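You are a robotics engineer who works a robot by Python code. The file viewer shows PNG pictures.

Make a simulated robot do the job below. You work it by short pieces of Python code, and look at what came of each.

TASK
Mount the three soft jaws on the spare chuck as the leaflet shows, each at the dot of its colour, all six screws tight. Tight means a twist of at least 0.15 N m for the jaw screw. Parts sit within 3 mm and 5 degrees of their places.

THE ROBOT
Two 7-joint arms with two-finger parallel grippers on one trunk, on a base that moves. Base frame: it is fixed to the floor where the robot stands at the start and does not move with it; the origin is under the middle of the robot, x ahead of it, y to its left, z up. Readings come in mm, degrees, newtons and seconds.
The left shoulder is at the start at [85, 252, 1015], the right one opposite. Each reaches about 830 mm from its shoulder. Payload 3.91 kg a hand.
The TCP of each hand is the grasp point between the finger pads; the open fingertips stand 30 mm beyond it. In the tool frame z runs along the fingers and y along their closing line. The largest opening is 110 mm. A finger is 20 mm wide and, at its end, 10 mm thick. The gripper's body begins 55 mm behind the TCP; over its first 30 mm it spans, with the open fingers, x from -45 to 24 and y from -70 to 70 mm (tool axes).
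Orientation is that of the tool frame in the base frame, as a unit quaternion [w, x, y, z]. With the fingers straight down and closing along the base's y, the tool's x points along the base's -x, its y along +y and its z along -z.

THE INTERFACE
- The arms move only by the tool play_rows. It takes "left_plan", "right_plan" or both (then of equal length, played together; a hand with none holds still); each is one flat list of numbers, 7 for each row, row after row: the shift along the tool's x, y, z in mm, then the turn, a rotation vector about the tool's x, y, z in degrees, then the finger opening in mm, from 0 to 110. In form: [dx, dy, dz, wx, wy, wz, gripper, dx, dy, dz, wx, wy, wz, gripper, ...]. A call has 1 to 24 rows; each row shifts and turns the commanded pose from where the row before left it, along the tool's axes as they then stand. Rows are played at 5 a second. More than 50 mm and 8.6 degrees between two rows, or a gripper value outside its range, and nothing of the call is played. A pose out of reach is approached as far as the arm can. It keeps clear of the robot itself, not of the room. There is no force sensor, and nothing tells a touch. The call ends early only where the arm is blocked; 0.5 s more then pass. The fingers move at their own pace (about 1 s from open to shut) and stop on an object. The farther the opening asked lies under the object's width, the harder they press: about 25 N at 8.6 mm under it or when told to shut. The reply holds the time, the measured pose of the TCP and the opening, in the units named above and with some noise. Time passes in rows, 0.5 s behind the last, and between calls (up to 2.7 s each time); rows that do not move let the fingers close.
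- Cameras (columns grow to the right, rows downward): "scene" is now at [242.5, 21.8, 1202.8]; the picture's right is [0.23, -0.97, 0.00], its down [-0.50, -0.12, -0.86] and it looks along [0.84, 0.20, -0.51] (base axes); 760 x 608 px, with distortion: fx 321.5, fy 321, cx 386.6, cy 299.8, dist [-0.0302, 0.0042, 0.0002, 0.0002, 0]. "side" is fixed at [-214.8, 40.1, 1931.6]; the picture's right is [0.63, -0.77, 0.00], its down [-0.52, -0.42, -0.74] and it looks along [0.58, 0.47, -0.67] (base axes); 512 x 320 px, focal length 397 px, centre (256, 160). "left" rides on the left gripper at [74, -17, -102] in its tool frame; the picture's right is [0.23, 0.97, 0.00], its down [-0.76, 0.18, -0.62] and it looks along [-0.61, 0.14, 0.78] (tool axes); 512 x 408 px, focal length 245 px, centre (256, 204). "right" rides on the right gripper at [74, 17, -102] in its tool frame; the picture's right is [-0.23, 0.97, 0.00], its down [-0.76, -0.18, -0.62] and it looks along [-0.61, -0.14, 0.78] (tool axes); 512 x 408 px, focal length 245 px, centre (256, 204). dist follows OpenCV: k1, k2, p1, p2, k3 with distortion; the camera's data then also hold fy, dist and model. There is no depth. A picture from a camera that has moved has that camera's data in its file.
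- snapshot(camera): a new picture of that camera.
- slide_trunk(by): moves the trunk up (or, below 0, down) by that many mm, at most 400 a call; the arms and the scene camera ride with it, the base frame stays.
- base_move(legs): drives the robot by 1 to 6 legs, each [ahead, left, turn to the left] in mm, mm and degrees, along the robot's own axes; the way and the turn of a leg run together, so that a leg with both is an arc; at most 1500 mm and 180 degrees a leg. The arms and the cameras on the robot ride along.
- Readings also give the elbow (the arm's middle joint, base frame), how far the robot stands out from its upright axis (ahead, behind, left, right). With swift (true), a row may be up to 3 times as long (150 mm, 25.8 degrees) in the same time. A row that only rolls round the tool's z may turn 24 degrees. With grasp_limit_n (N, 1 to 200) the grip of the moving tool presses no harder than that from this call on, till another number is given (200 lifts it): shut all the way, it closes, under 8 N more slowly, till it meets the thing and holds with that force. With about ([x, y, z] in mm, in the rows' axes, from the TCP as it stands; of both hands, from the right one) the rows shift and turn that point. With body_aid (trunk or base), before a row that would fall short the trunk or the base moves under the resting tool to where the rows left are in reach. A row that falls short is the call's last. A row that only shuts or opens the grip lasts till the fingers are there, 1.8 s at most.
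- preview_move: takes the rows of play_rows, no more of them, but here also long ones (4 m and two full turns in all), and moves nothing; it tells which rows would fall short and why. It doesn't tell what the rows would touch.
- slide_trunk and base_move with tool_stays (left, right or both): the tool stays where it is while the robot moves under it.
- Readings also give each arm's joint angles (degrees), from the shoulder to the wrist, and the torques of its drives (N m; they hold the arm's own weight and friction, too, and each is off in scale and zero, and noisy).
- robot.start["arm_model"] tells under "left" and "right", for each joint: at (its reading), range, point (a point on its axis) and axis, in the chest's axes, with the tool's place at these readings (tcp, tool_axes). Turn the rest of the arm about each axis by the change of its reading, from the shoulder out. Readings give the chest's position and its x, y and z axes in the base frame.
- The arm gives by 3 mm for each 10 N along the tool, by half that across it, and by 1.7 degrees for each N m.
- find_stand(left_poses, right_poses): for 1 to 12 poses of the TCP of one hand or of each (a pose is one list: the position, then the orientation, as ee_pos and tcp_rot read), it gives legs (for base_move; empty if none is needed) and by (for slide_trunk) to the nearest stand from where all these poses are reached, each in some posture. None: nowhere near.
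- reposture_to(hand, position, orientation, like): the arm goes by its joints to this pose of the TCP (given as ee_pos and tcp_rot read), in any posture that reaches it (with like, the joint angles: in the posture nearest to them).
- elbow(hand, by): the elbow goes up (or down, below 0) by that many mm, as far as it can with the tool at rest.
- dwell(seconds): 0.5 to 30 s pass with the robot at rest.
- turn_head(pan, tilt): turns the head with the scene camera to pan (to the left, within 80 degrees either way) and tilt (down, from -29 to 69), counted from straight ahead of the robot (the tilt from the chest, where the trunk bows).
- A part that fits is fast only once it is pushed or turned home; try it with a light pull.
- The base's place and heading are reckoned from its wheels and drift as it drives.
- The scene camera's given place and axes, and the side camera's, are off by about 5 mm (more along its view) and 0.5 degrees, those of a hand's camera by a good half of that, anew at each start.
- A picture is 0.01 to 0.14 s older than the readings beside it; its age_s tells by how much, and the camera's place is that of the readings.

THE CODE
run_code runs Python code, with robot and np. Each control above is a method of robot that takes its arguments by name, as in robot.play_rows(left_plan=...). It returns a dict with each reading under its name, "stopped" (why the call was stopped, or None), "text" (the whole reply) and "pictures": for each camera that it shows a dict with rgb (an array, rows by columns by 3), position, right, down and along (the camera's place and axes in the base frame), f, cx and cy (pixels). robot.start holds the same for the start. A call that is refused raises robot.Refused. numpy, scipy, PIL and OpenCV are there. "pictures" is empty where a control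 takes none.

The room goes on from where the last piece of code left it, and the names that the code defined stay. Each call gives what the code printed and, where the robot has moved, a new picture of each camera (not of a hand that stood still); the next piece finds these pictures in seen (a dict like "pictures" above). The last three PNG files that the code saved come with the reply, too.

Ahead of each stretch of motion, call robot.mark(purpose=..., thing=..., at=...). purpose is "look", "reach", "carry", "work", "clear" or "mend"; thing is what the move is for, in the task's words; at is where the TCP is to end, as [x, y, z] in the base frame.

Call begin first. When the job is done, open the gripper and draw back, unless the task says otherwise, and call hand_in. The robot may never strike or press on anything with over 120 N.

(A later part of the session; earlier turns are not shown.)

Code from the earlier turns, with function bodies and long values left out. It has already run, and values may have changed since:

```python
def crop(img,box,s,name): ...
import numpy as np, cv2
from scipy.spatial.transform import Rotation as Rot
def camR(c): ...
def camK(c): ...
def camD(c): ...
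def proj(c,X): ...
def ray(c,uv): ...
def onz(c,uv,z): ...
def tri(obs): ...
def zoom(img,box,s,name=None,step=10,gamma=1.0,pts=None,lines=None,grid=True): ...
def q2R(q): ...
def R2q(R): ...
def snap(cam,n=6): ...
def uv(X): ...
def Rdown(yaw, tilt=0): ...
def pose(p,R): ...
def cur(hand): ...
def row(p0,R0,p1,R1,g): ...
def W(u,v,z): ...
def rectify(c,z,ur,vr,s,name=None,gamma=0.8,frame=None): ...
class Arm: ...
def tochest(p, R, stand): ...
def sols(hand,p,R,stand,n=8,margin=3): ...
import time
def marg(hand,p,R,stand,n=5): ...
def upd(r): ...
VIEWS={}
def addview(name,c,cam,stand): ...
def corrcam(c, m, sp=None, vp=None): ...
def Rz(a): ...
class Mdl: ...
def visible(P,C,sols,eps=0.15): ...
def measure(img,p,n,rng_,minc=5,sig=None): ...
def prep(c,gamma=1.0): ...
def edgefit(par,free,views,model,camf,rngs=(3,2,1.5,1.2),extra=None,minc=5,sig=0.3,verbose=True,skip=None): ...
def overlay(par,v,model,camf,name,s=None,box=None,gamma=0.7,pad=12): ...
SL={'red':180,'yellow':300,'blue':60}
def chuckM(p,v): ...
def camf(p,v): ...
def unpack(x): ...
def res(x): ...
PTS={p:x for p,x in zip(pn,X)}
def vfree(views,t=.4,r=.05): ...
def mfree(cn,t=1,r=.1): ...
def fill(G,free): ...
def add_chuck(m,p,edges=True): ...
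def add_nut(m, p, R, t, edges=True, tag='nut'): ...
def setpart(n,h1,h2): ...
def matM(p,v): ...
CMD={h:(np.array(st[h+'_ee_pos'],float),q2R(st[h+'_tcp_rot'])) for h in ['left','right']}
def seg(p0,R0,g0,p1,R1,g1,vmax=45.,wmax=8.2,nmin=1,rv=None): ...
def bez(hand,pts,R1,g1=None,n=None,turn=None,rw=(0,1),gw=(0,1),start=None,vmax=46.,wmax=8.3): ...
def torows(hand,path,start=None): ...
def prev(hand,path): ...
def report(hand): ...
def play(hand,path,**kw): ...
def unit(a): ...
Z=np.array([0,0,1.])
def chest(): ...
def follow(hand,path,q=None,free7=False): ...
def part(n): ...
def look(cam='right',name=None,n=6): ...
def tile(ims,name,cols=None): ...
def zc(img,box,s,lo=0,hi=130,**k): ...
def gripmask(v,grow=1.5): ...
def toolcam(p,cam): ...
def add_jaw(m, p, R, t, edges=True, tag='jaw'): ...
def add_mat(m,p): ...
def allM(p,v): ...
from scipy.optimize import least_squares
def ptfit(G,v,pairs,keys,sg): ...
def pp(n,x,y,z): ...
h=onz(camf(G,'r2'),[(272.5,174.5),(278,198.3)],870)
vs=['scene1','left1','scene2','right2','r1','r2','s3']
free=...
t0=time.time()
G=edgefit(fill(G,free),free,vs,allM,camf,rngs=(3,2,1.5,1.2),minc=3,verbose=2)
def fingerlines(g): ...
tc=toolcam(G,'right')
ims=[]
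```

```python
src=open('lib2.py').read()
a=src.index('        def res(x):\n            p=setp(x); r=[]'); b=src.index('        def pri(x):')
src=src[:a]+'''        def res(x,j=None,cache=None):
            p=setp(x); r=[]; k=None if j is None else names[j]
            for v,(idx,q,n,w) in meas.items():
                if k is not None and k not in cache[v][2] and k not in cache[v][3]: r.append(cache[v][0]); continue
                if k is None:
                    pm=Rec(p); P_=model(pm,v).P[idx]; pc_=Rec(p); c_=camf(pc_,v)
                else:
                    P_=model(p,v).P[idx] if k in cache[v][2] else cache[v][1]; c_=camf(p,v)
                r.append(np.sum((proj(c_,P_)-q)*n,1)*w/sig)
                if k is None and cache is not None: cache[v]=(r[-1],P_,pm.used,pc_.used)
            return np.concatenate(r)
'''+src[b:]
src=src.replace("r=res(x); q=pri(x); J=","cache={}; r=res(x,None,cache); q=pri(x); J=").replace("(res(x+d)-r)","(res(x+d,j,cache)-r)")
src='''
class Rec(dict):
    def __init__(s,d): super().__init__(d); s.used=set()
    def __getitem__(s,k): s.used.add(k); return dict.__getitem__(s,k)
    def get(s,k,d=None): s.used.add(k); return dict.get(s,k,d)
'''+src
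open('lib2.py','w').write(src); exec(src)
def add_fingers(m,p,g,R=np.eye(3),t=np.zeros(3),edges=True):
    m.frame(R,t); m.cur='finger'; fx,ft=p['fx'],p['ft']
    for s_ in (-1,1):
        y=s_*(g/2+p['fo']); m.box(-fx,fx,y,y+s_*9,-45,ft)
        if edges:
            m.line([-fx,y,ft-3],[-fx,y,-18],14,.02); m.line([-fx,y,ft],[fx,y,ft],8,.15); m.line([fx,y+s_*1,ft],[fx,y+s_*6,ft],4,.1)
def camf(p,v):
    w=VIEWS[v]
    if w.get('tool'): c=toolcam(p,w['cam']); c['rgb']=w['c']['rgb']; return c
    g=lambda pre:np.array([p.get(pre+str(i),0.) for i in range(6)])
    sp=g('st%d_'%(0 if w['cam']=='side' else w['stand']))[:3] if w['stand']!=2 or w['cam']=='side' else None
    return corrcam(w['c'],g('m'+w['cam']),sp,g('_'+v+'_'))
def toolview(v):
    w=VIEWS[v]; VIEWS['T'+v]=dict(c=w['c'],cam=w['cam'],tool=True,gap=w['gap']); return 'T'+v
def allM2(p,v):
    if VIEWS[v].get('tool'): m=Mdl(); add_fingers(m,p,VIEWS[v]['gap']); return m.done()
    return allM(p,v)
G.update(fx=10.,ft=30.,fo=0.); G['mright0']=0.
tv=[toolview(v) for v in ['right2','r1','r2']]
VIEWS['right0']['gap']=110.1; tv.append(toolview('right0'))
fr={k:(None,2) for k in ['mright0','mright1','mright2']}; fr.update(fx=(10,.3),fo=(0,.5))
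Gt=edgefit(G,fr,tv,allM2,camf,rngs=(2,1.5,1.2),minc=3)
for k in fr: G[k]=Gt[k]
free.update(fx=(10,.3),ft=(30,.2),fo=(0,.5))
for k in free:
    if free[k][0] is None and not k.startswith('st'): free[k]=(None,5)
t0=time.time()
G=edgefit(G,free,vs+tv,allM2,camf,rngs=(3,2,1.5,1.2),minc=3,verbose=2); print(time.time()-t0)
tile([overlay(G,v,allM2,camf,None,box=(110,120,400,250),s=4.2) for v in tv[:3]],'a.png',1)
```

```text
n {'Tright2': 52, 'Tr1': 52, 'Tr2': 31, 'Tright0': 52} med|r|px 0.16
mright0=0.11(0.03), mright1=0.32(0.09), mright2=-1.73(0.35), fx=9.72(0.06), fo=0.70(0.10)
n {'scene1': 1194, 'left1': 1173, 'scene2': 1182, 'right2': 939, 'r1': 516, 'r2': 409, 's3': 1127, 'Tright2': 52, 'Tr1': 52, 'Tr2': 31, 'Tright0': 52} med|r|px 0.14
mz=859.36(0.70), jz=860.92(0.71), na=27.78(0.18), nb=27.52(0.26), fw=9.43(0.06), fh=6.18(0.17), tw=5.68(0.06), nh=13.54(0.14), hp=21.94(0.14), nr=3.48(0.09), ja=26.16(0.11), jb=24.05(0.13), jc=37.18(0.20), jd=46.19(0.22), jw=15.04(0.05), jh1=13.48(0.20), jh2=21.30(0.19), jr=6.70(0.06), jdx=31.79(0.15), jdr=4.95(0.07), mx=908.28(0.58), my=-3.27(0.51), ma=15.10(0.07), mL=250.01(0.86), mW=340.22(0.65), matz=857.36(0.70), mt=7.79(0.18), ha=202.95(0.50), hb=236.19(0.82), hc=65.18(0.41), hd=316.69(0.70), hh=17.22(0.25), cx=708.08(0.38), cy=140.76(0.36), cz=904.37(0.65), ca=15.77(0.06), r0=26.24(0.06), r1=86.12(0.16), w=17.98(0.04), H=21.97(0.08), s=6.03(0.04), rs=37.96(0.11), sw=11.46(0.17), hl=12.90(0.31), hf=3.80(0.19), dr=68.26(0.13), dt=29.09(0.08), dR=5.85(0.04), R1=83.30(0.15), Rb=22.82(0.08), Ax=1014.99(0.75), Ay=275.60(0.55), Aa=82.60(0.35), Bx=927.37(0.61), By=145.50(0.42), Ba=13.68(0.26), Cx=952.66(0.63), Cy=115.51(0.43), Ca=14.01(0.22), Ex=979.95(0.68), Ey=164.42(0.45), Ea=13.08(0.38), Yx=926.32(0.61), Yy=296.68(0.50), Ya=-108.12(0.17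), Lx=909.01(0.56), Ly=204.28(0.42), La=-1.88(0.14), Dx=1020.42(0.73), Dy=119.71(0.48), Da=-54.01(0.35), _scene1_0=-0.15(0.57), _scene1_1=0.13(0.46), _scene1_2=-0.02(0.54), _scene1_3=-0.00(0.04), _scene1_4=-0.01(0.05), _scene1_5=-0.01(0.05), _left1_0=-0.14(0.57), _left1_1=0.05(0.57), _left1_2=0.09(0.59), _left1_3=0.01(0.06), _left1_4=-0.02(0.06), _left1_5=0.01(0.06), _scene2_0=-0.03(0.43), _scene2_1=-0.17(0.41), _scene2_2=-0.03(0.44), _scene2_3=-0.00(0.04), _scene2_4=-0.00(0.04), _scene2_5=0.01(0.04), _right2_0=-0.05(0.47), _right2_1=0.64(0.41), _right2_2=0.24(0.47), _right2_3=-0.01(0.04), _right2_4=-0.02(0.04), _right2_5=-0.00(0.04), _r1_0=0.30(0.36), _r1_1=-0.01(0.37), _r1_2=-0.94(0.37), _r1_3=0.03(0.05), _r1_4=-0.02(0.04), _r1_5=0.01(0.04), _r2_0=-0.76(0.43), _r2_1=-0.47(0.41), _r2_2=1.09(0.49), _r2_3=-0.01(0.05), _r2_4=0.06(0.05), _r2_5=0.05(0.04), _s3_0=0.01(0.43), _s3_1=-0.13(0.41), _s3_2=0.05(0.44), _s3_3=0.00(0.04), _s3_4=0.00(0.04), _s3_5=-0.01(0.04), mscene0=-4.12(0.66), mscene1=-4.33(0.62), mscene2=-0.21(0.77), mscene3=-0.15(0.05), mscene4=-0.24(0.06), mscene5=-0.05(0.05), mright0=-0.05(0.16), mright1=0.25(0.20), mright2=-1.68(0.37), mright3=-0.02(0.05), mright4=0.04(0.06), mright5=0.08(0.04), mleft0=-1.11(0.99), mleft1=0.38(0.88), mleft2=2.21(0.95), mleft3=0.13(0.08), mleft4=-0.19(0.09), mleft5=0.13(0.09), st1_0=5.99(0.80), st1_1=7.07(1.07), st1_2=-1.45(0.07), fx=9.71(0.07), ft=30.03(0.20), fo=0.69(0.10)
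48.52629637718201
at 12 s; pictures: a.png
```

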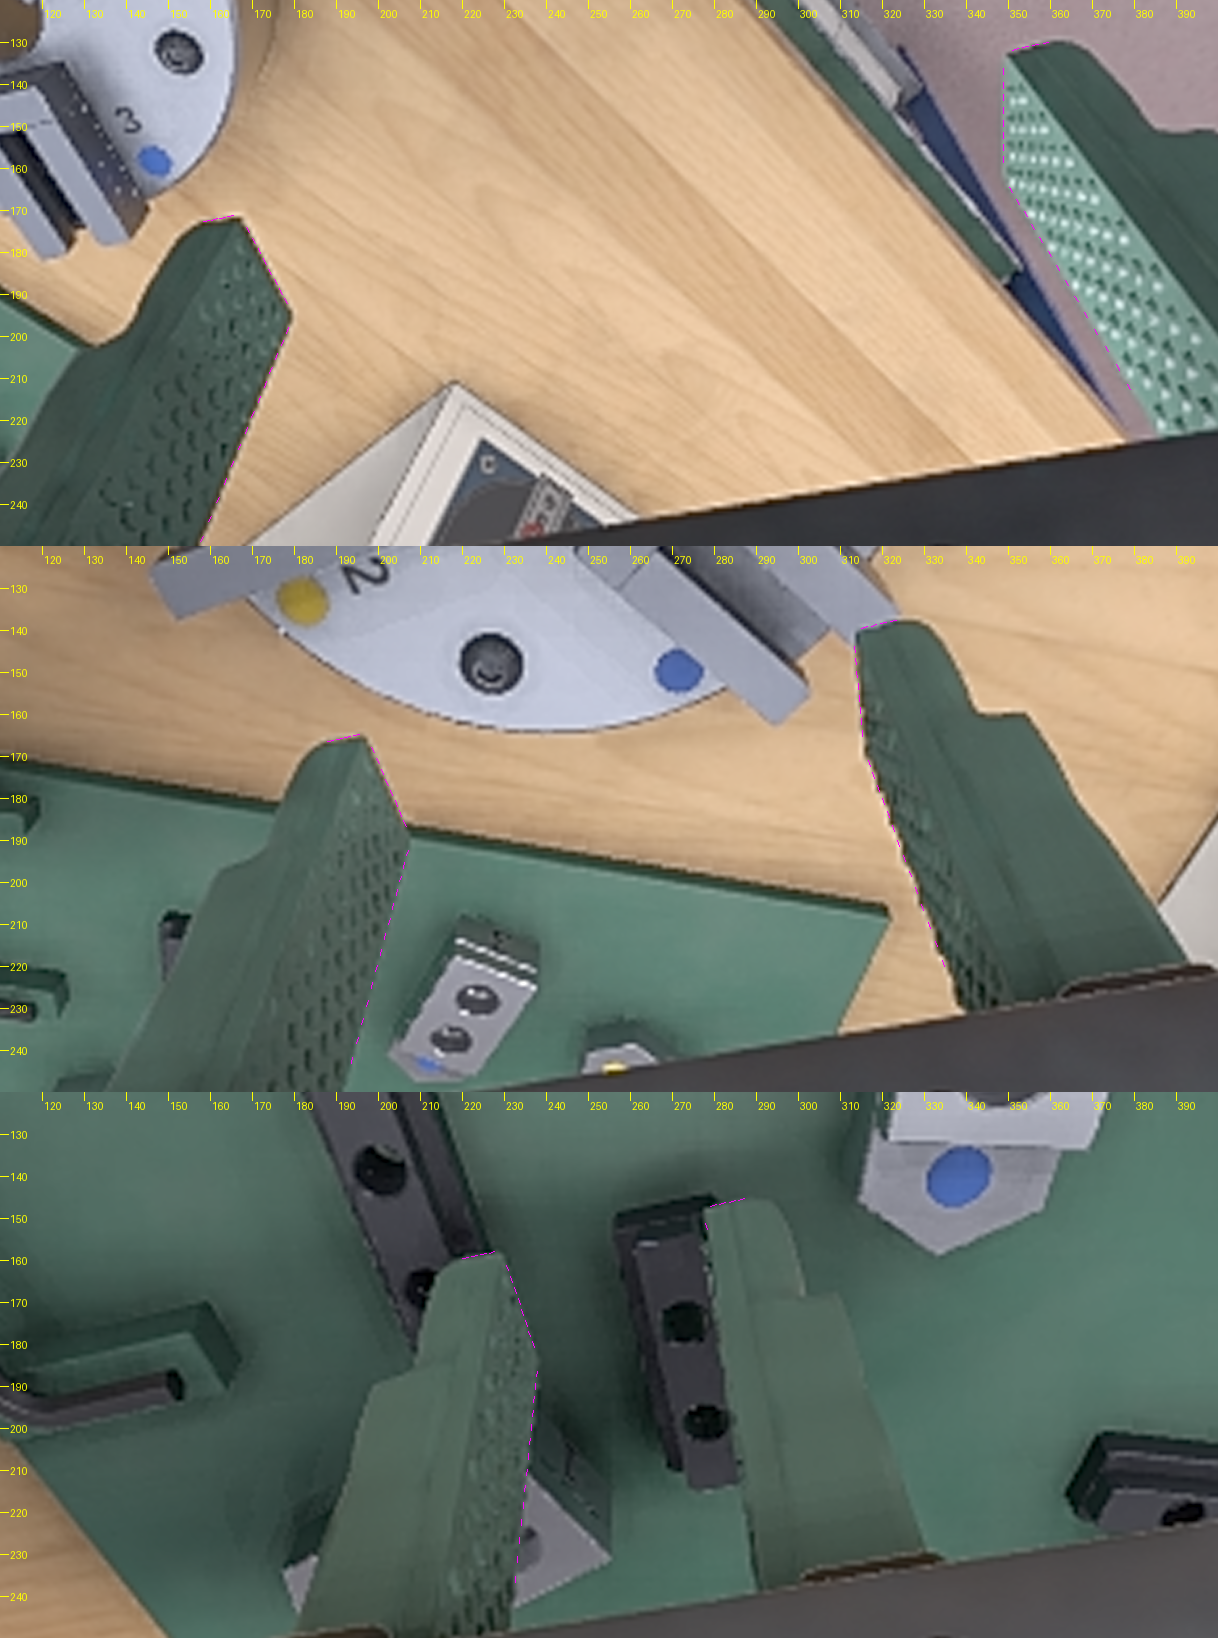

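```python
def truetool(p,v):
    c=camf(p,v); t=toolcam(p,VIEWS[v]['cam']); R=camR(c).T@camR(t); return c['position']-R@t['position'],R
OFF={'right':(np.zeros(3),np.eye(3)),'left':(np.zeros(3),np.eye(3))}
def setoff(v,p=None):
    p=p or G; h=VIEWS[v]['cam']; pt,Rt=truetool(p,v); pc_,Rc_=VIEWS[v]['cmd']
    OFF[h]=(pt-pc_,Rt@Rc_.T); print('true',pt,'true-cmd',OFF[h][0],Rot.from_matrix(OFF[h][1]).as_rotvec(degrees=True))
def tocmd(h,p,R): return np.array(p,float)-OFF[h][0],OFF[h][1].T@R
setoff('r1'); setoff('r2')
gC=part('C')[0]+22*unit(G['Ca']); zt=G['mz']+G['nh']-6+30
robot.mark(purpose='reach',thing='T-nut',at=[float(x) for x in gC+Z*zt])
p,R=tocmd('right',gC+Z*(zt+14),Rdown(G['Ca']))
p1=bez('right',[p+Z*12,p],R,23,n=3)
play('right',p1)
def lookfit(model,free,cam='right',rngs=(4,2.5,1.5,1.2),t=1.2,r=.08,v=None,more=(),**k):
    global G
    v=v or look(cam)
    if cam!='scene': VIEWS[v]['mask']=gripmask(v)
    fr=dict(free); fr.update(vfree([v],t,r)); G=edgefit(fill(G,fr),fr,[v]+list(more),model,camf,rngs=rngs,minc=3,verbose=2,**k)
    if cam!='scene': setoff(v)
    return v
v=lookfit(allM2,{'Cx':(None,.3),'Cy':(None,.3),'Ca':(None,.5)})
overlay(G,v,allM2,camf,'a.png',box=(170,40,380,240))
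```

```text
true [ 729.4   169.93 1029.2 ] true-cmd [-0.6  -0.07 -0.8 ] [0.17 0.2  0.15]
true [950.93 149.84 922.55] true-cmd [-0.91  0.09 -2.45] [ 0.12  0.   -0.  ]
right t 13.5 pos [975.7 120.7 911.1] err [ 0.79 -0.04 -2.25] rot err [ 0.36 -0.08  0.01] gap 22.8 
   q [135.4, 81.3, -87.6, 91.6, -88.1, 102.6, -107.9] tq [10.29, -3.19, 8.48, -0.69, 0.08, 0.06, -0.04] elbow uv [ 836.06 -430.49 1034.6 ] chest [341.4, -125.0, 1027.6]
n {'r4': 377} med|r|px 0.26
Cx=952.68(0.11), Cy=115.42(0.09), Ca=14.00(0.21), _r4_0=0.72(0.16), _r4_1=-0.09(0.16), _r4_2=1.59(0.10), _r4_3=-0.00(0.05), _r4_4=0.05(0.04), _r4_5=-0.04(0.03)
true [974.23 120.74 911.39] true-cmd [-0.68  0.   -1.96] [ 0.27 -0.06  0.  ]
at 13 s; pictures: scene, right, side, a.png
```

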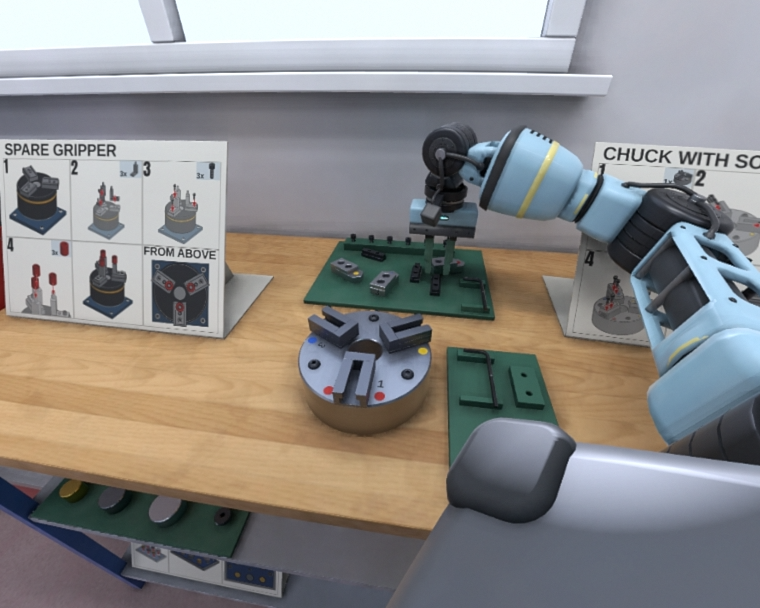

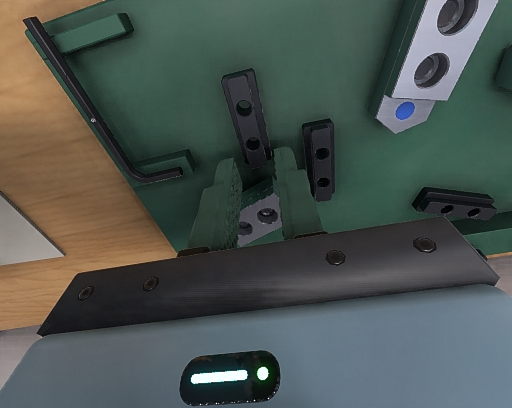

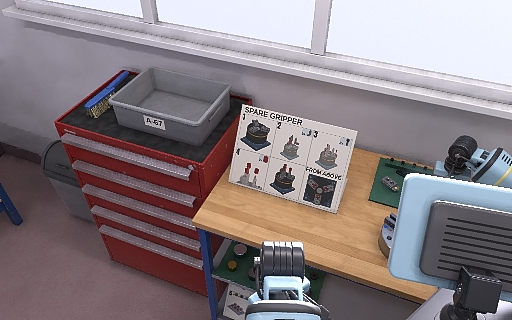

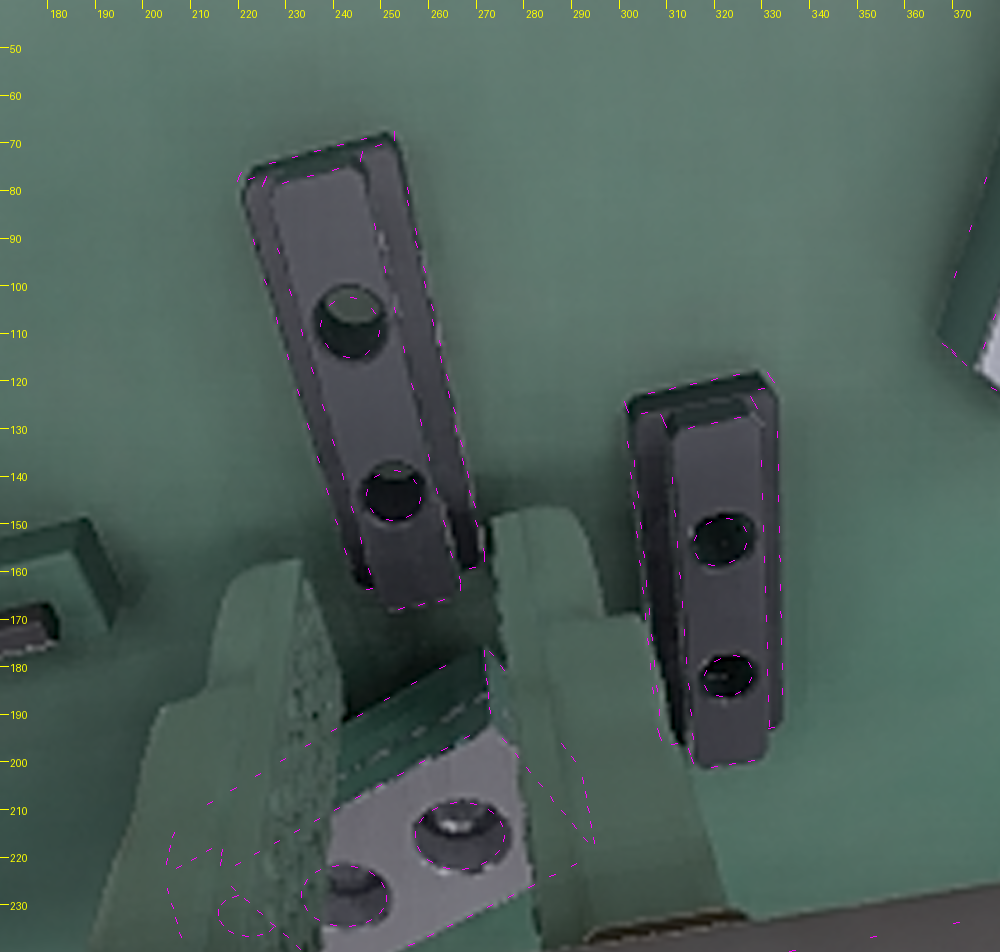

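```python
G['nr']=3.9
vs=['scene1','left1','scene2','right2','r2','s3','r4']
free={k:(None,2) for k in 'mz jz na nb fw fh tw nh hp nr ja jb jc jd jw jh1 jh2 jr jdx jdr mx my ma mL mW matz mt ha hb hc hd hh'.split()}
free.update({n+k:(None,3) for n in 'ABCEYLD' for k in 'xya'})
free.update(vfree(vs,.8,.06))
G=edgefit(fill(G,free),free,vs,allM2,camf,rngs=(1.5,1.2,1.2),minc=3)
setoff('r4')
overlay(G,'r4',allM2,camf,'a.png',box=(210,55,345,210),gamma=.55)
```

```text
n {'scene1': 1190, 'left1': 1171, 'scene2': 1181, 'right2': 939, 'r2': 409, 's3': 1122, 'r4': 386} med|r|px 0.14
mz=859.53(0.23), jz=861.09(0.25), na=27.69(0.11), nb=27.74(0.16), fw=9.45(0.04), fh=6.34(0.14), tw=5.60(0.04), nh=13.54(0.12), hp=22.00(0.09), nr=3.87(0.06), ja=26.18(0.09), jb=24.00(0.09), jc=37.13(0.17), jd=45.95(0.18), jw=15.03(0.04), jh1=13.47(0.16), jh2=21.24(0.15), jr=6.90(0.05), jdx=31.85(0.10), jdr=4.97(0.05), mx=908.19(0.25), my=-3.28(0.16), ma=15.11(0.04), mL=250.00(0.71), mW=340.17(0.33), matz=857.46(0.23), mt=7.78(0.19), ha=202.93(0.33), hb=236.08(0.61), hc=65.14(0.39), hd=316.60(0.45), hh=17.23(0.22), Ax=1014.73(0.29), Ay=275.51(0.23), Aa=82.47(0.24), Bx=927.15(0.28), By=145.42(0.13), Ba=13.72(0.25), Cx=952.38(0.25), Cy=115.42(0.11), Ca=13.95(0.15), Ex=979.71(0.27), Ey=164.32(0.14), Ea=13.10(0.21), Yx=926.17(0.24), Yy=296.59(0.20), Ya=-108.12(0.15), Lx=908.91(0.22), Ly=204.21(0.14), La=-1.91(0.11), Dx=1020.30(0.30), Dy=119.68(0.14), Da=-54.05(0.26)
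true [974.18 120.71 911.46] true-cmd [-0.73 -0.03 -1.89] [ 0.28 -0.05  0.02]
at 13 s; pictures: a.png
```

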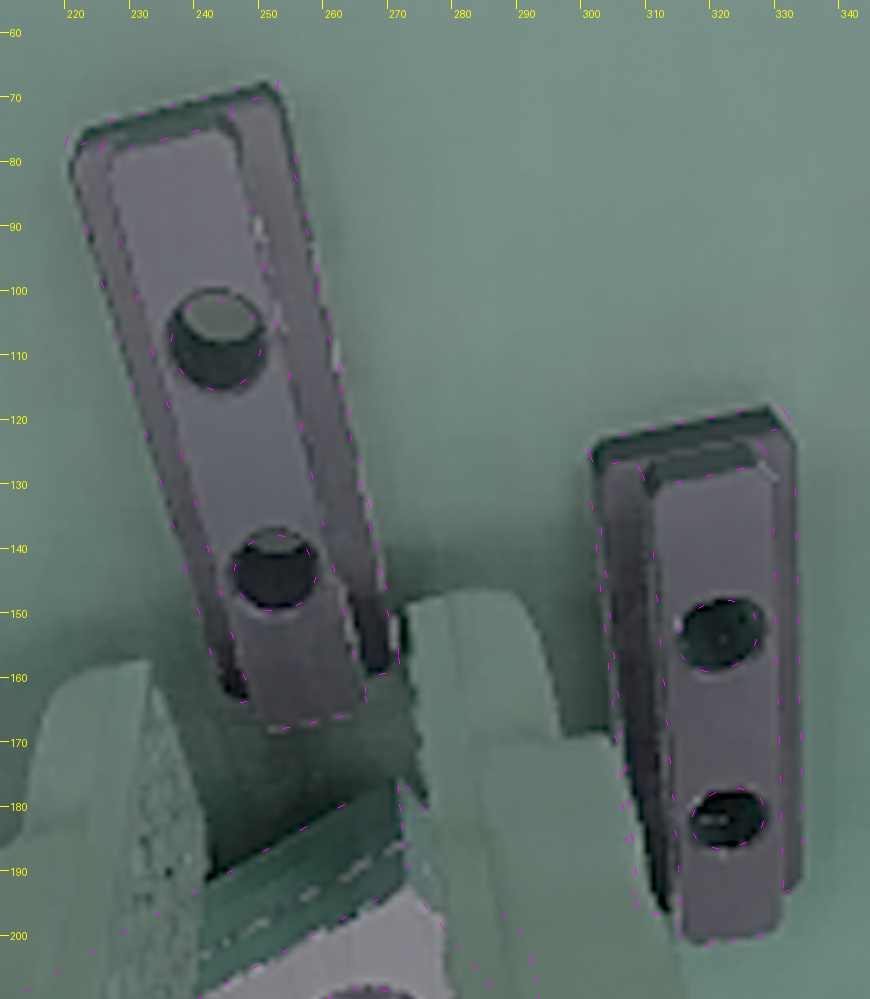

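```python
gC=part('C')[0]+22.5*unit(G['Ca']); zt=G['mz']+G['nh']-6+30
p,R=tocmd('right',gC+Z*zt,Rdown(G['Ca']))
p0=CMD['right'][0]
play('right',[(p+Z*5,R,23),(p,R,23),(p,R,23)])
play('right',[(p,R,0)])
v=lookfit(allM2,{'Cx':(None,1),'Cy':(None,1),'Ca':(None,1)})
overlay(G,v,allM2,camf,'a.png',box=(190,20,380,220),gamma=.55)
```

```text
right t 14.2 pos [974.9 119.9 897.6] err [-0.05 -0.98 -1.36] rot err [-0.09  0.14  0.08] gap 22.8 
   q [133.7, 81.5, -88.2, 91.8, -88.3, 100.9, -108.0] tq [9.41, -2.23, 8.12, -0.91, 0.0, -0.07, 0.0] elbow uv [ 836.35 -434.76 1032.5 ] chest [341.5, -125.1, 1027.6]
right t 14.8 pos [974.9 119.9 897.6] err [-0.05 -0.98 -1.36] rot err [-0.08  0.02  0.08] gap 18.3 
   q [133.7, 81.5, -88.2, 91.9, -88.3, 100.8, -107.9] tq [10.52, -2.58, 8.86, 0.06, 0.01, 0.08, -0.02] elbow uv [ 836.35 -434.76 1032.5 ] chest [341.5, -125.1, 1027.6]
n {'r5': 327} med|r|px 0.21
Cx=952.35(0.09), Cy=115.02(0.09), Ca=14.18(0.22), _r5_0=-0.68(0.15), _r5_1=-0.55(0.16), _r5_2=1.47(0.09), _r5_3=-0.04(0.05), _r5_4=0.04(0.04), _r5_5=-0.03(0.03)
true [974.39 120.82 896.94] true-cmd [-0.56 -0.07 -2.02] [-0.02  0.07  0.08]
at 15 s; pictures: scene, right, side, a.png
```

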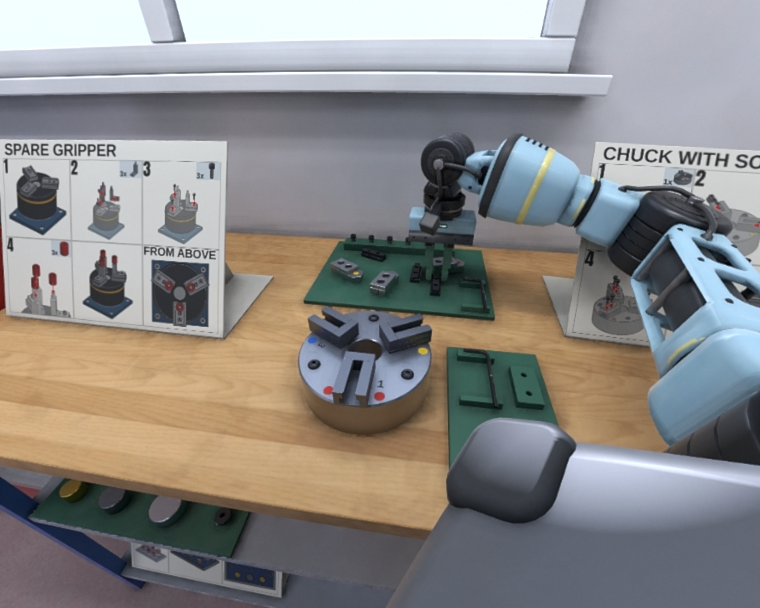

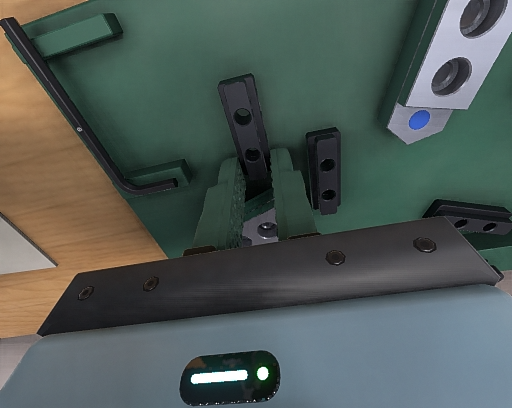

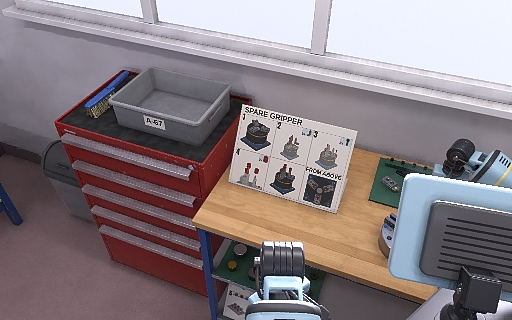

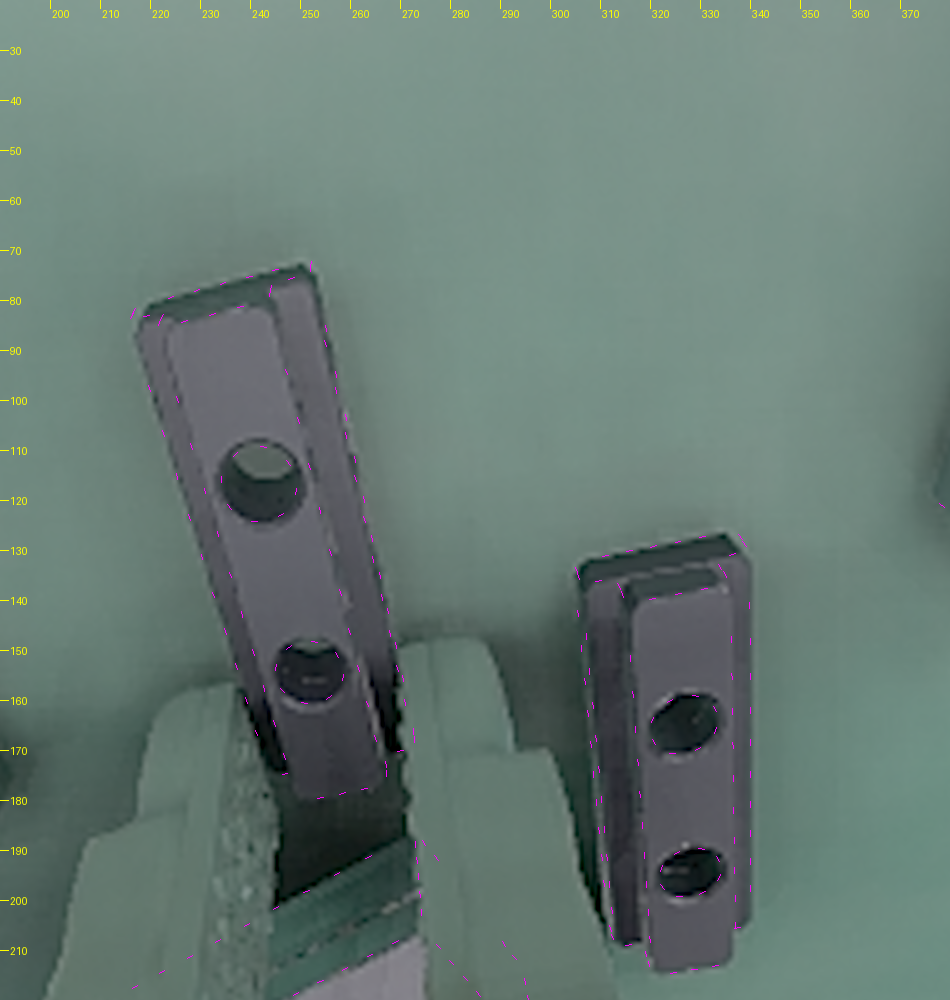

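```python
v=look('scene',n=16); print(v)
VIEWS[v]['mask']=np.zeros((608,760),bool); VIEWS[v]['mask'][:288,421:450]=True; VIEWS[v]['mask'][:242]=True
lookfit(allM2,{},cam='scene',v=v,t=.6)
c=camf(G,v); pt,Rt=truetool(G,'r5')
L=[proj(c,np.array(l)@Rt.T+pt) for l in fingerlines(18.9)]
I1=zc(c['rgb'],(415,255,455,300),20,lo=20,hi=160); I2=zc(c['rgb'],(415,255,455,300),20,lo=20,hi=160,lines=L)
tile([I1,I2],'a.png')
c=VIEWS['r5']['c']; tc=toolcam(G,'right')
tile([zc(c['rgb'],(215,135,300,205),10,lo=0,hi=130),zc(c['rgb'],(215,135,300,205),10,lo=0,hi=130,lines=[proj(tc,l) for l in fingerlines(18.9)])],'b.png')
```

```text
s6
n {'s6': 1010} med|r|px 0.14
_s6_0=0.01(0.21), _s6_1=-0.05(0.23), _s6_2=0.04(0.26), _s6_3=-0.01(0.02), _s6_4=0.01(0.02), _s6_5=0.01(0.03)
at 15 s; pictures: a.png, b.png
```

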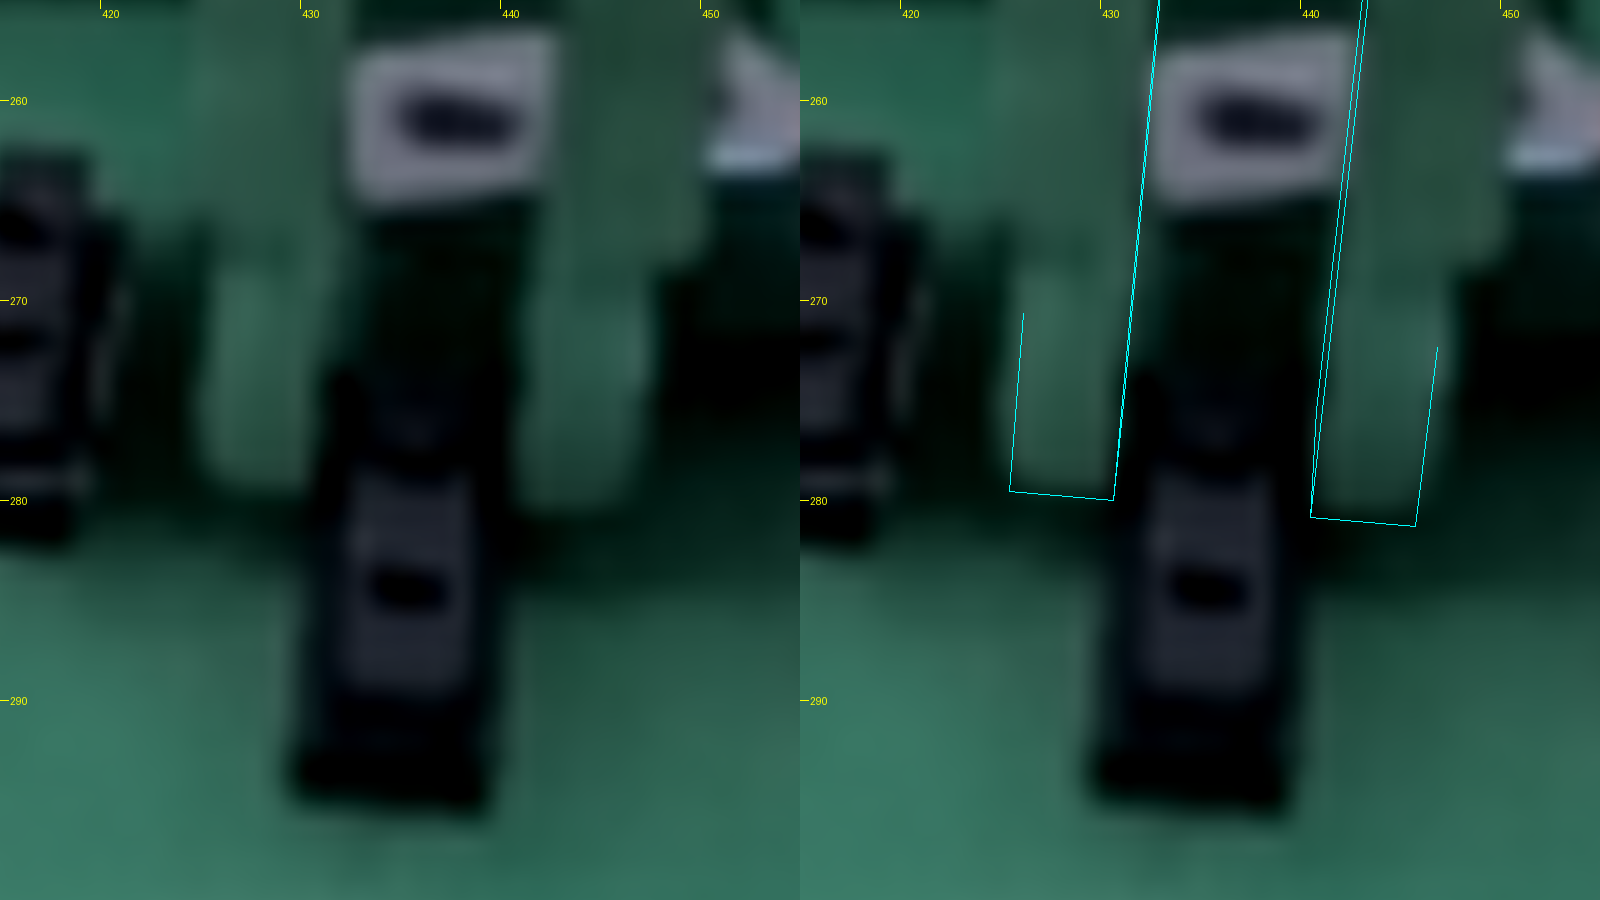

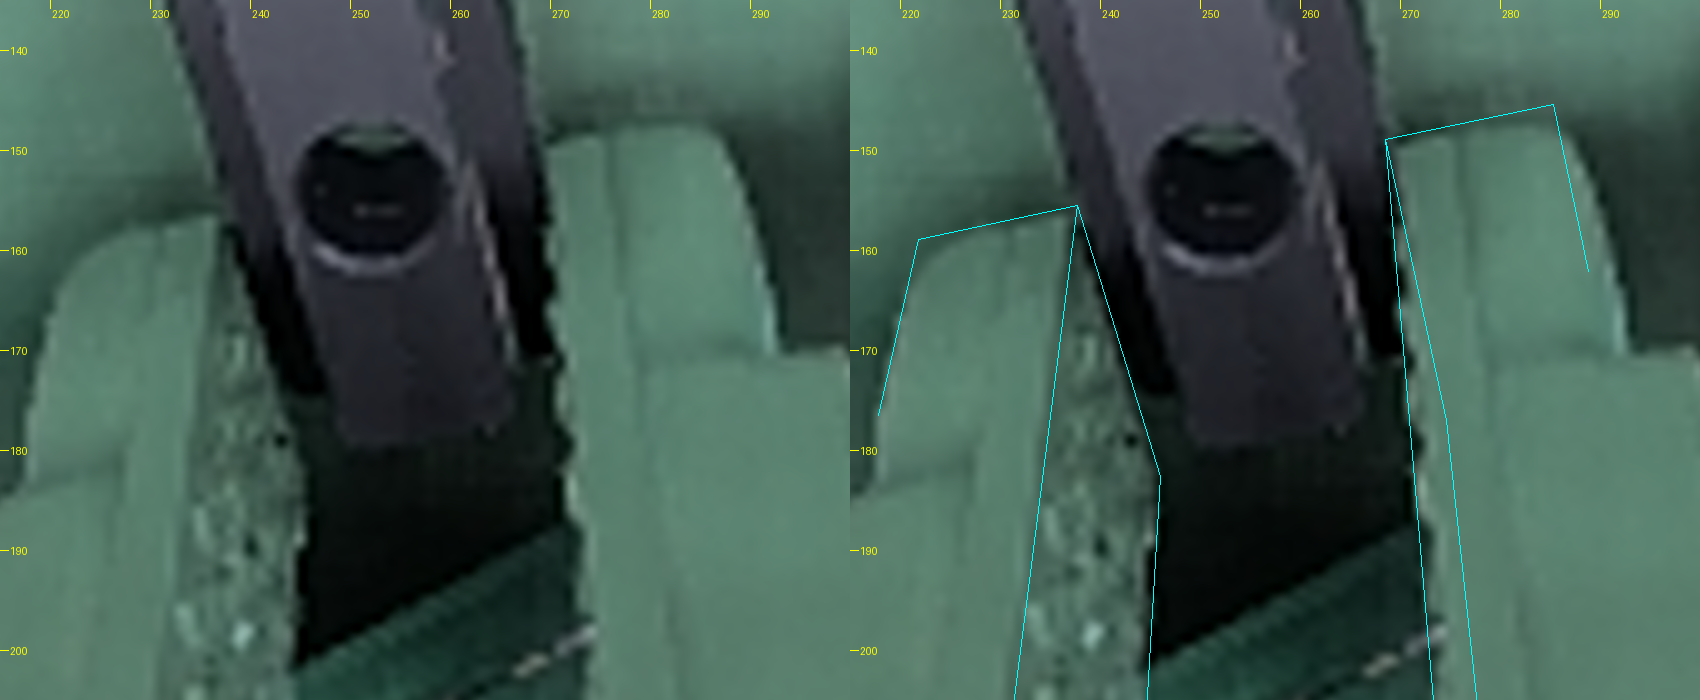

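```python
robot.mark(purpose='mend',thing='T-nut',at=[float(x) for x in gC+Z*894])
p,R=CMD['right']
play('right',[(p,R,22.5),(p-Z*3,R,22.5),(p-Z*3,R,22.5),(p-Z*3,R,0)])
v=lookfit(allM2,{'Cx':(None,1),'Cy':(None,1),'Ca':(None,1)})
overlay(G,v,allM2,camf,'a.png',box=(190,20,380,220),gamma=.55)
```

```text
right t 16.2 pos [974.8 119.9 895.2] err [-0.15 -0.98 -0.76] rot err [0.04 0.04 0.08] gap 18.3 
   q [133.4, 81.6, -88.3, 91.9, -88.3, 100.4, -108.0] tq [9.47, -2.6, 7.96, -0.41, 0.12, 0.01, 0.0] elbow uv [ 836.35 -434.76 1032.5 ] chest [341.4, -125.1, 1027.6]
n {'r7': 318} med|r|px 0.21
Cx=952.40(0.10), Cy=115.15(0.09), Ca=14.41(0.23), _r7_0=0.03(0.14), _r7_1=-1.01(0.15), _r7_2=0.93(0.09), _r7_3=-0.02(0.05), _r7_4=-0.01(0.04), _r7_5=-0.09(0.03)
true [974.51 120.98 894.47] true-cmd [-0.44  0.09 -1.49] [-0.04  0.01  0.09]
at 16 s; pictures: scene, side, a.png
```

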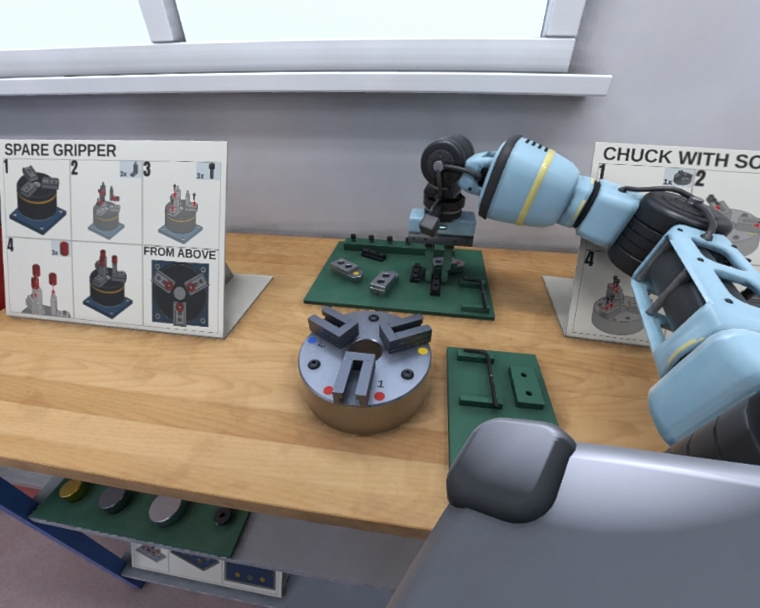

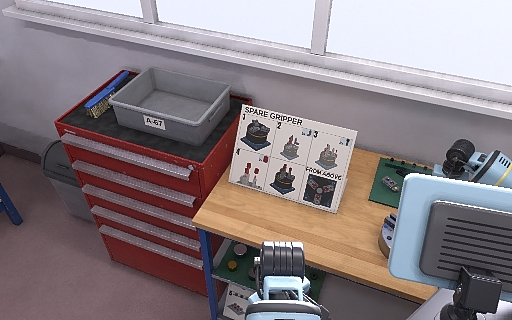

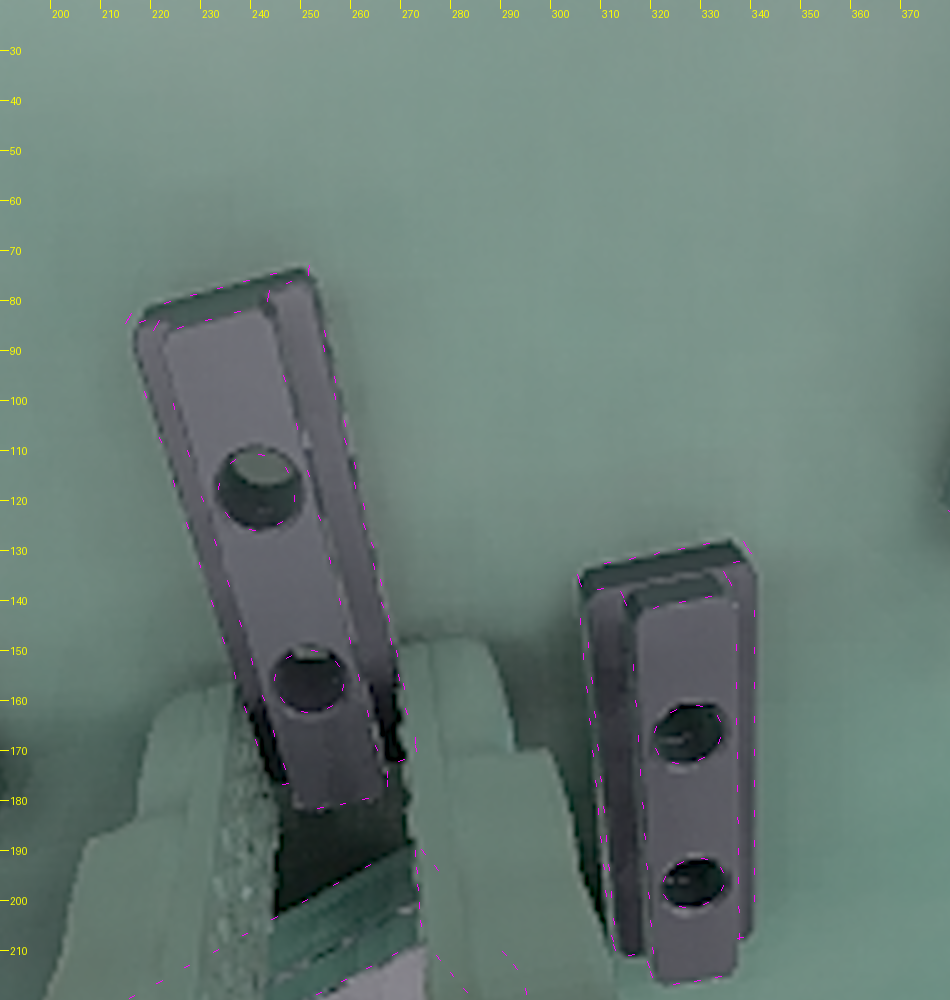

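```python
def inhand(v,n,z):
    pt,Rt=truetool(G,v); return Rt.T@(np.array([G[n+'x'],G[n+'y'],z])-pt),Rt.T@Rz(G[n+'a'])
HT,HR=inhand('r7','C',G['mz']); print(HT,HR.round(3))
def chuckframe(nm): return np.array([G['cx'],G['cy'],G['cz']]),Rz(G['ca']+SL[nm])
def toolfor(Pp,Rp,HT,HR):
    Rt=Rp@HR.T; return Pp-Rt@HT,Rt
def nutpose(nm,rfront,dz=1.3,dt=0):
    o,Rc=chuckframe(nm); return o+Rc@np.array([rfront+G['na'],dt,G['hf']+dz]),Rc
pt,Rt=toolfor(*nutpose('blue',G['r1']+7),HT,HR); pe,_=toolfor(*nutpose('blue',G['r1']-38),HT,HR)
robot.mark(purpose='carry',thing='T-nut',at=[float(x) for x in pe])
p,R=tocmd('right',pt,Rt); p0=CMD['right'][0]
path=bez('right',[p0+Z*110,p+Z*70+unit(G['ca']+60)*20,p],R,turn=62,rw=(.1,.85),n=12)
print(len(path),prev('right',path)); play('right',path)
v=look(); VIEWS[v]['mask']=gripmask(v)
def heldpose(p,pre='h'):
    return np.array([p[pre+'x'],p[pre+'y'],p[pre+'z']]),Rot.from_rotvec([p[pre+'rx'],p[pre+'ry'],p[pre+'rz']],degrees=True).as_matrix()@p['#'+pre+'R0']
def sethold(T,R,pre='h'): G.update({pre+'x':T[0],pre+'y':T[1],pre+'z':T[2],pre+'rx':0.,pre+'ry':0.,pre+'rz':0.,'#'+pre+'R0':R})
sethold(HT,HR)
HELD=['nut']; ONCHUCK=[]
def add_part(kind,m,p,R,t,**k): {'nut':add_nut,'jaw':add_jaw}[kind](m,p,R,t,**k)
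def workM(p,v):
    m=Mdl(); add_chuck(m,p)
    if VIEWS[v]['cam']=='right' and HELD[0]:
        pt,Rt=truetool(p,v); T,R=heldpose(p); add_part(HELD[0],m,p,Rt@R,pt+Rt@T,tag='held')
    return m.done()
overlay(G,v,workM,camf,'a.png',box=(140,0,380,200),gamma=.7)
```

```text
[22.78 -0.11 34.99] [[-1.    0.01  0.  ]
 [ 0.01  1.   -0.01]
 [-0.   -0.01 -1.  ]]
12 every row is in reach
right t 19.2 pos [742.6 277.4 945.8] err [-1.11 -2.56 -0.11] rot err [ 0.12 -0.06  0.01] gap 18.3 
   q [137.3, 47.6, -86.9, 91.5, -81.4, 102.0, -134.7] tq [17.0, -3.02, 8.73, -1.76, 0.07, 0.09, -0.03] elbow uv [ 832.79 -240.54 1065.6 ] chest [342.2, -123.6, 1025.1]
at 19 s; pictures: scene, right, side, a.png
```

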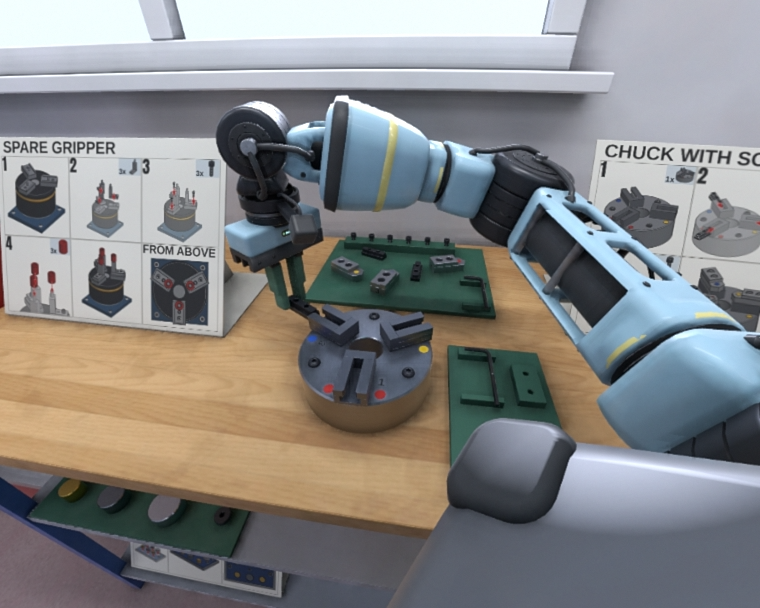

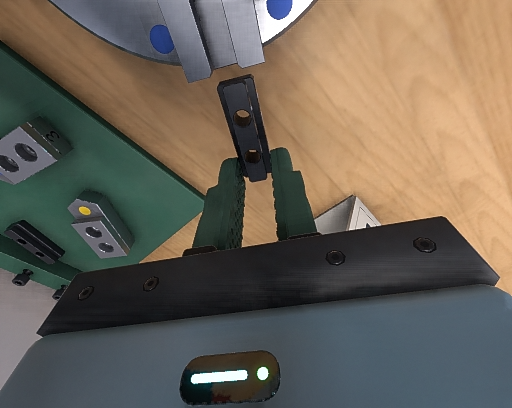

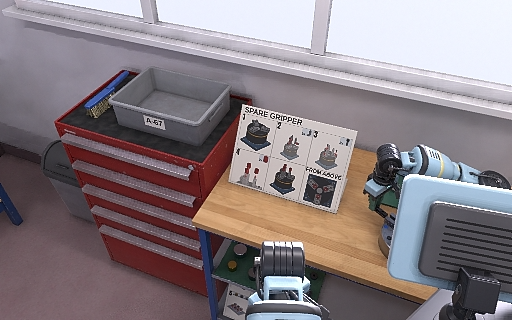

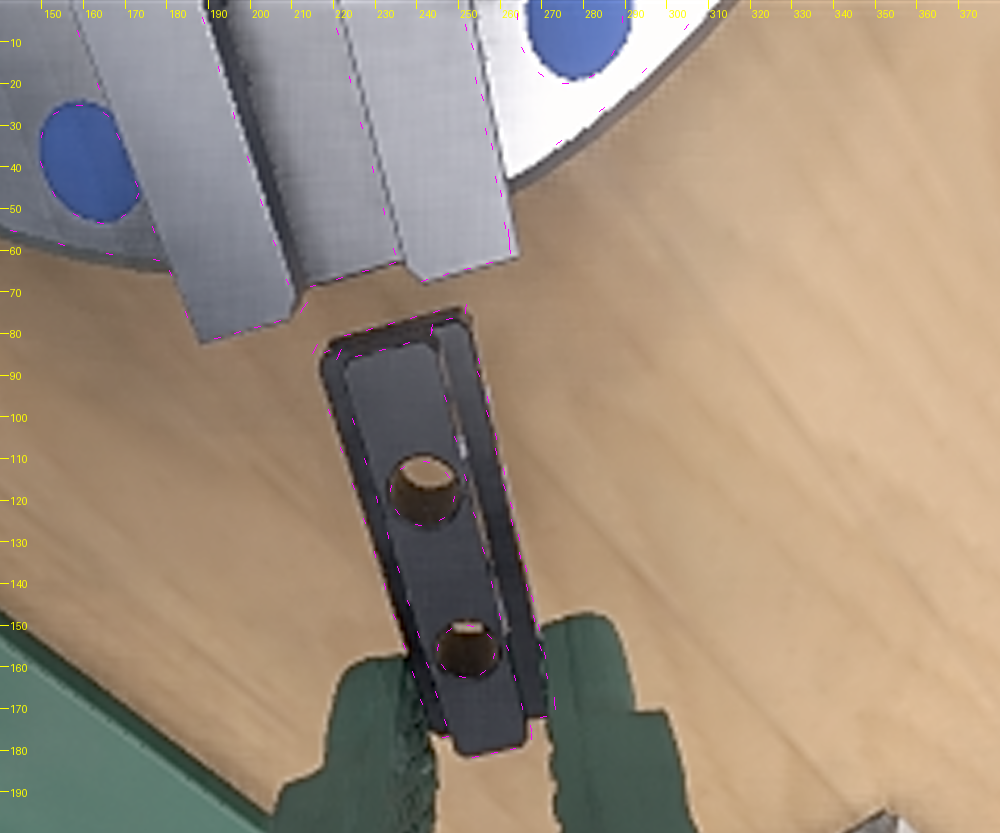

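```python
CURV=[None]
def workM(p,v):
    m=Mdl(); add_chuck(m,p)
    if HELD[0]:
        vv=VIEWS[v].get('with',v)
        pt,Rt=truetool(p,vv); T,R=heldpose(p); add_part(HELD[0],m,p,Rt@R,pt+Rt@T,tag='held')
        add_fingers(m,p,VIEWS[vv]['gap'],Rt,pt,edges=False)
    for kind,pre,nm in ONCHUCK:
        o,Rc=np.array([p['cx'],p['cy'],p['cz']]),Rz(p['ca']+SL[nm])
        add_part(kind,m,p,Rc@Rz(p[pre+'a']+(180 if kind=='jaw' else 0)),o+Rc@np.array([p[pre+'r'],p[pre+'t'],p[pre+'z']]),tag=pre)
    return m.done()
def armmask(vs_,v):
    # hide the gripper body in the head picture
    c=camf(G,vs_); pt,Rt=truetool(G,v); mk=np.zeros((608,760),np.uint8)
    for B in ([(x,y,z) for x in(-48,28) for y in(-75,75) for z in(-52,-130)],[(x,y,z) for x in(40,100) for y in(-10,45) for z in(-80,-135)]):
        cv2.fillConvexPoly(mk,cv2.convexHull(proj(c,np.array(B)@Rt.T+pt).round().astype(np.int32)),1)
    return mk>0
def both(v=None,hs=(.3,.3,.3,.3,.3,.3),extra_free=None,rngs=(4,2.5,1.5,1.2),scene=True,model=None):
    global G
    v=v or look(); VIEWS[v]['mask']=gripmask(v); vs=[v]
    fr=dict(extra_free or {}); fr.update(vfree([v],1.2,.08))
    if HELD[0]: fr.update({k:(None,s_) for k,s_ in zip(['hx','hy','hz','hrx','hry','hrz'],hs)})
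    s_=None
    if scene:
        s_=look('scene'); VIEWS[s_]['with']=v; fr.update(vfree([s_],.6,.06)); fill(G,fr); VIEWS[s_]['mask']=armmask(s_,v); vs.append(s_)
    G=edgefit(fill(G,fr),fr,vs,model or workM,camf,rngs=rngs,minc=3,verbose=1); setoff(v); return v,s_
def relheld(v,nm):
    pt,Rt=truetool(G,v); T,R=heldpose(G); o,Rc=chuckframe(nm); P_=Rc.T@(pt+Rt@T-o); Rr=Rc.T@Rt@R
    return P_,Rr
def nutrep(v,nm):
    P_,Rr=relheld(v,nm); print('front bottom (r,t,z)',P_+Rr@[-G['na'],0,0],'rear bottom',P_+Rr@[G['nb'],0,0],'rot',Rot.from_matrix(Rr).as_rotvec(degrees=True))
v,s_=both(v='r8',hs=(.5,.5,.7,.7,1,.5))
nutrep(v,'blue')
tile([overlay(G,v,workM,camf,None,box=(140,0,320,190),s=4.5),overlay(G,s_,workM,camf,None,box=(275,280,350,355),s=11.4)],'a.png')
```

```text
n {'r8': 154, 's9': 487} med|r|px 0.16
hx=22.73(0.13), hy=-0.19(0.10), hz=35.41(0.29), hrx=0.40(0.46), hry=-0.06(0.43), hrz=0.58(0.21)
true [742.02 279.11 945.61] true-cmd [-1.7  -0.85 -0.3 ] [ 0.11  0.17 -0.03]
front bottom (r,t,z) [92.02  1.41  5.76] rear bottom [147.44   0.74   5.92] rot [-0.2  -0.17 -0.69]
at 19 s; pictures: a.png
```

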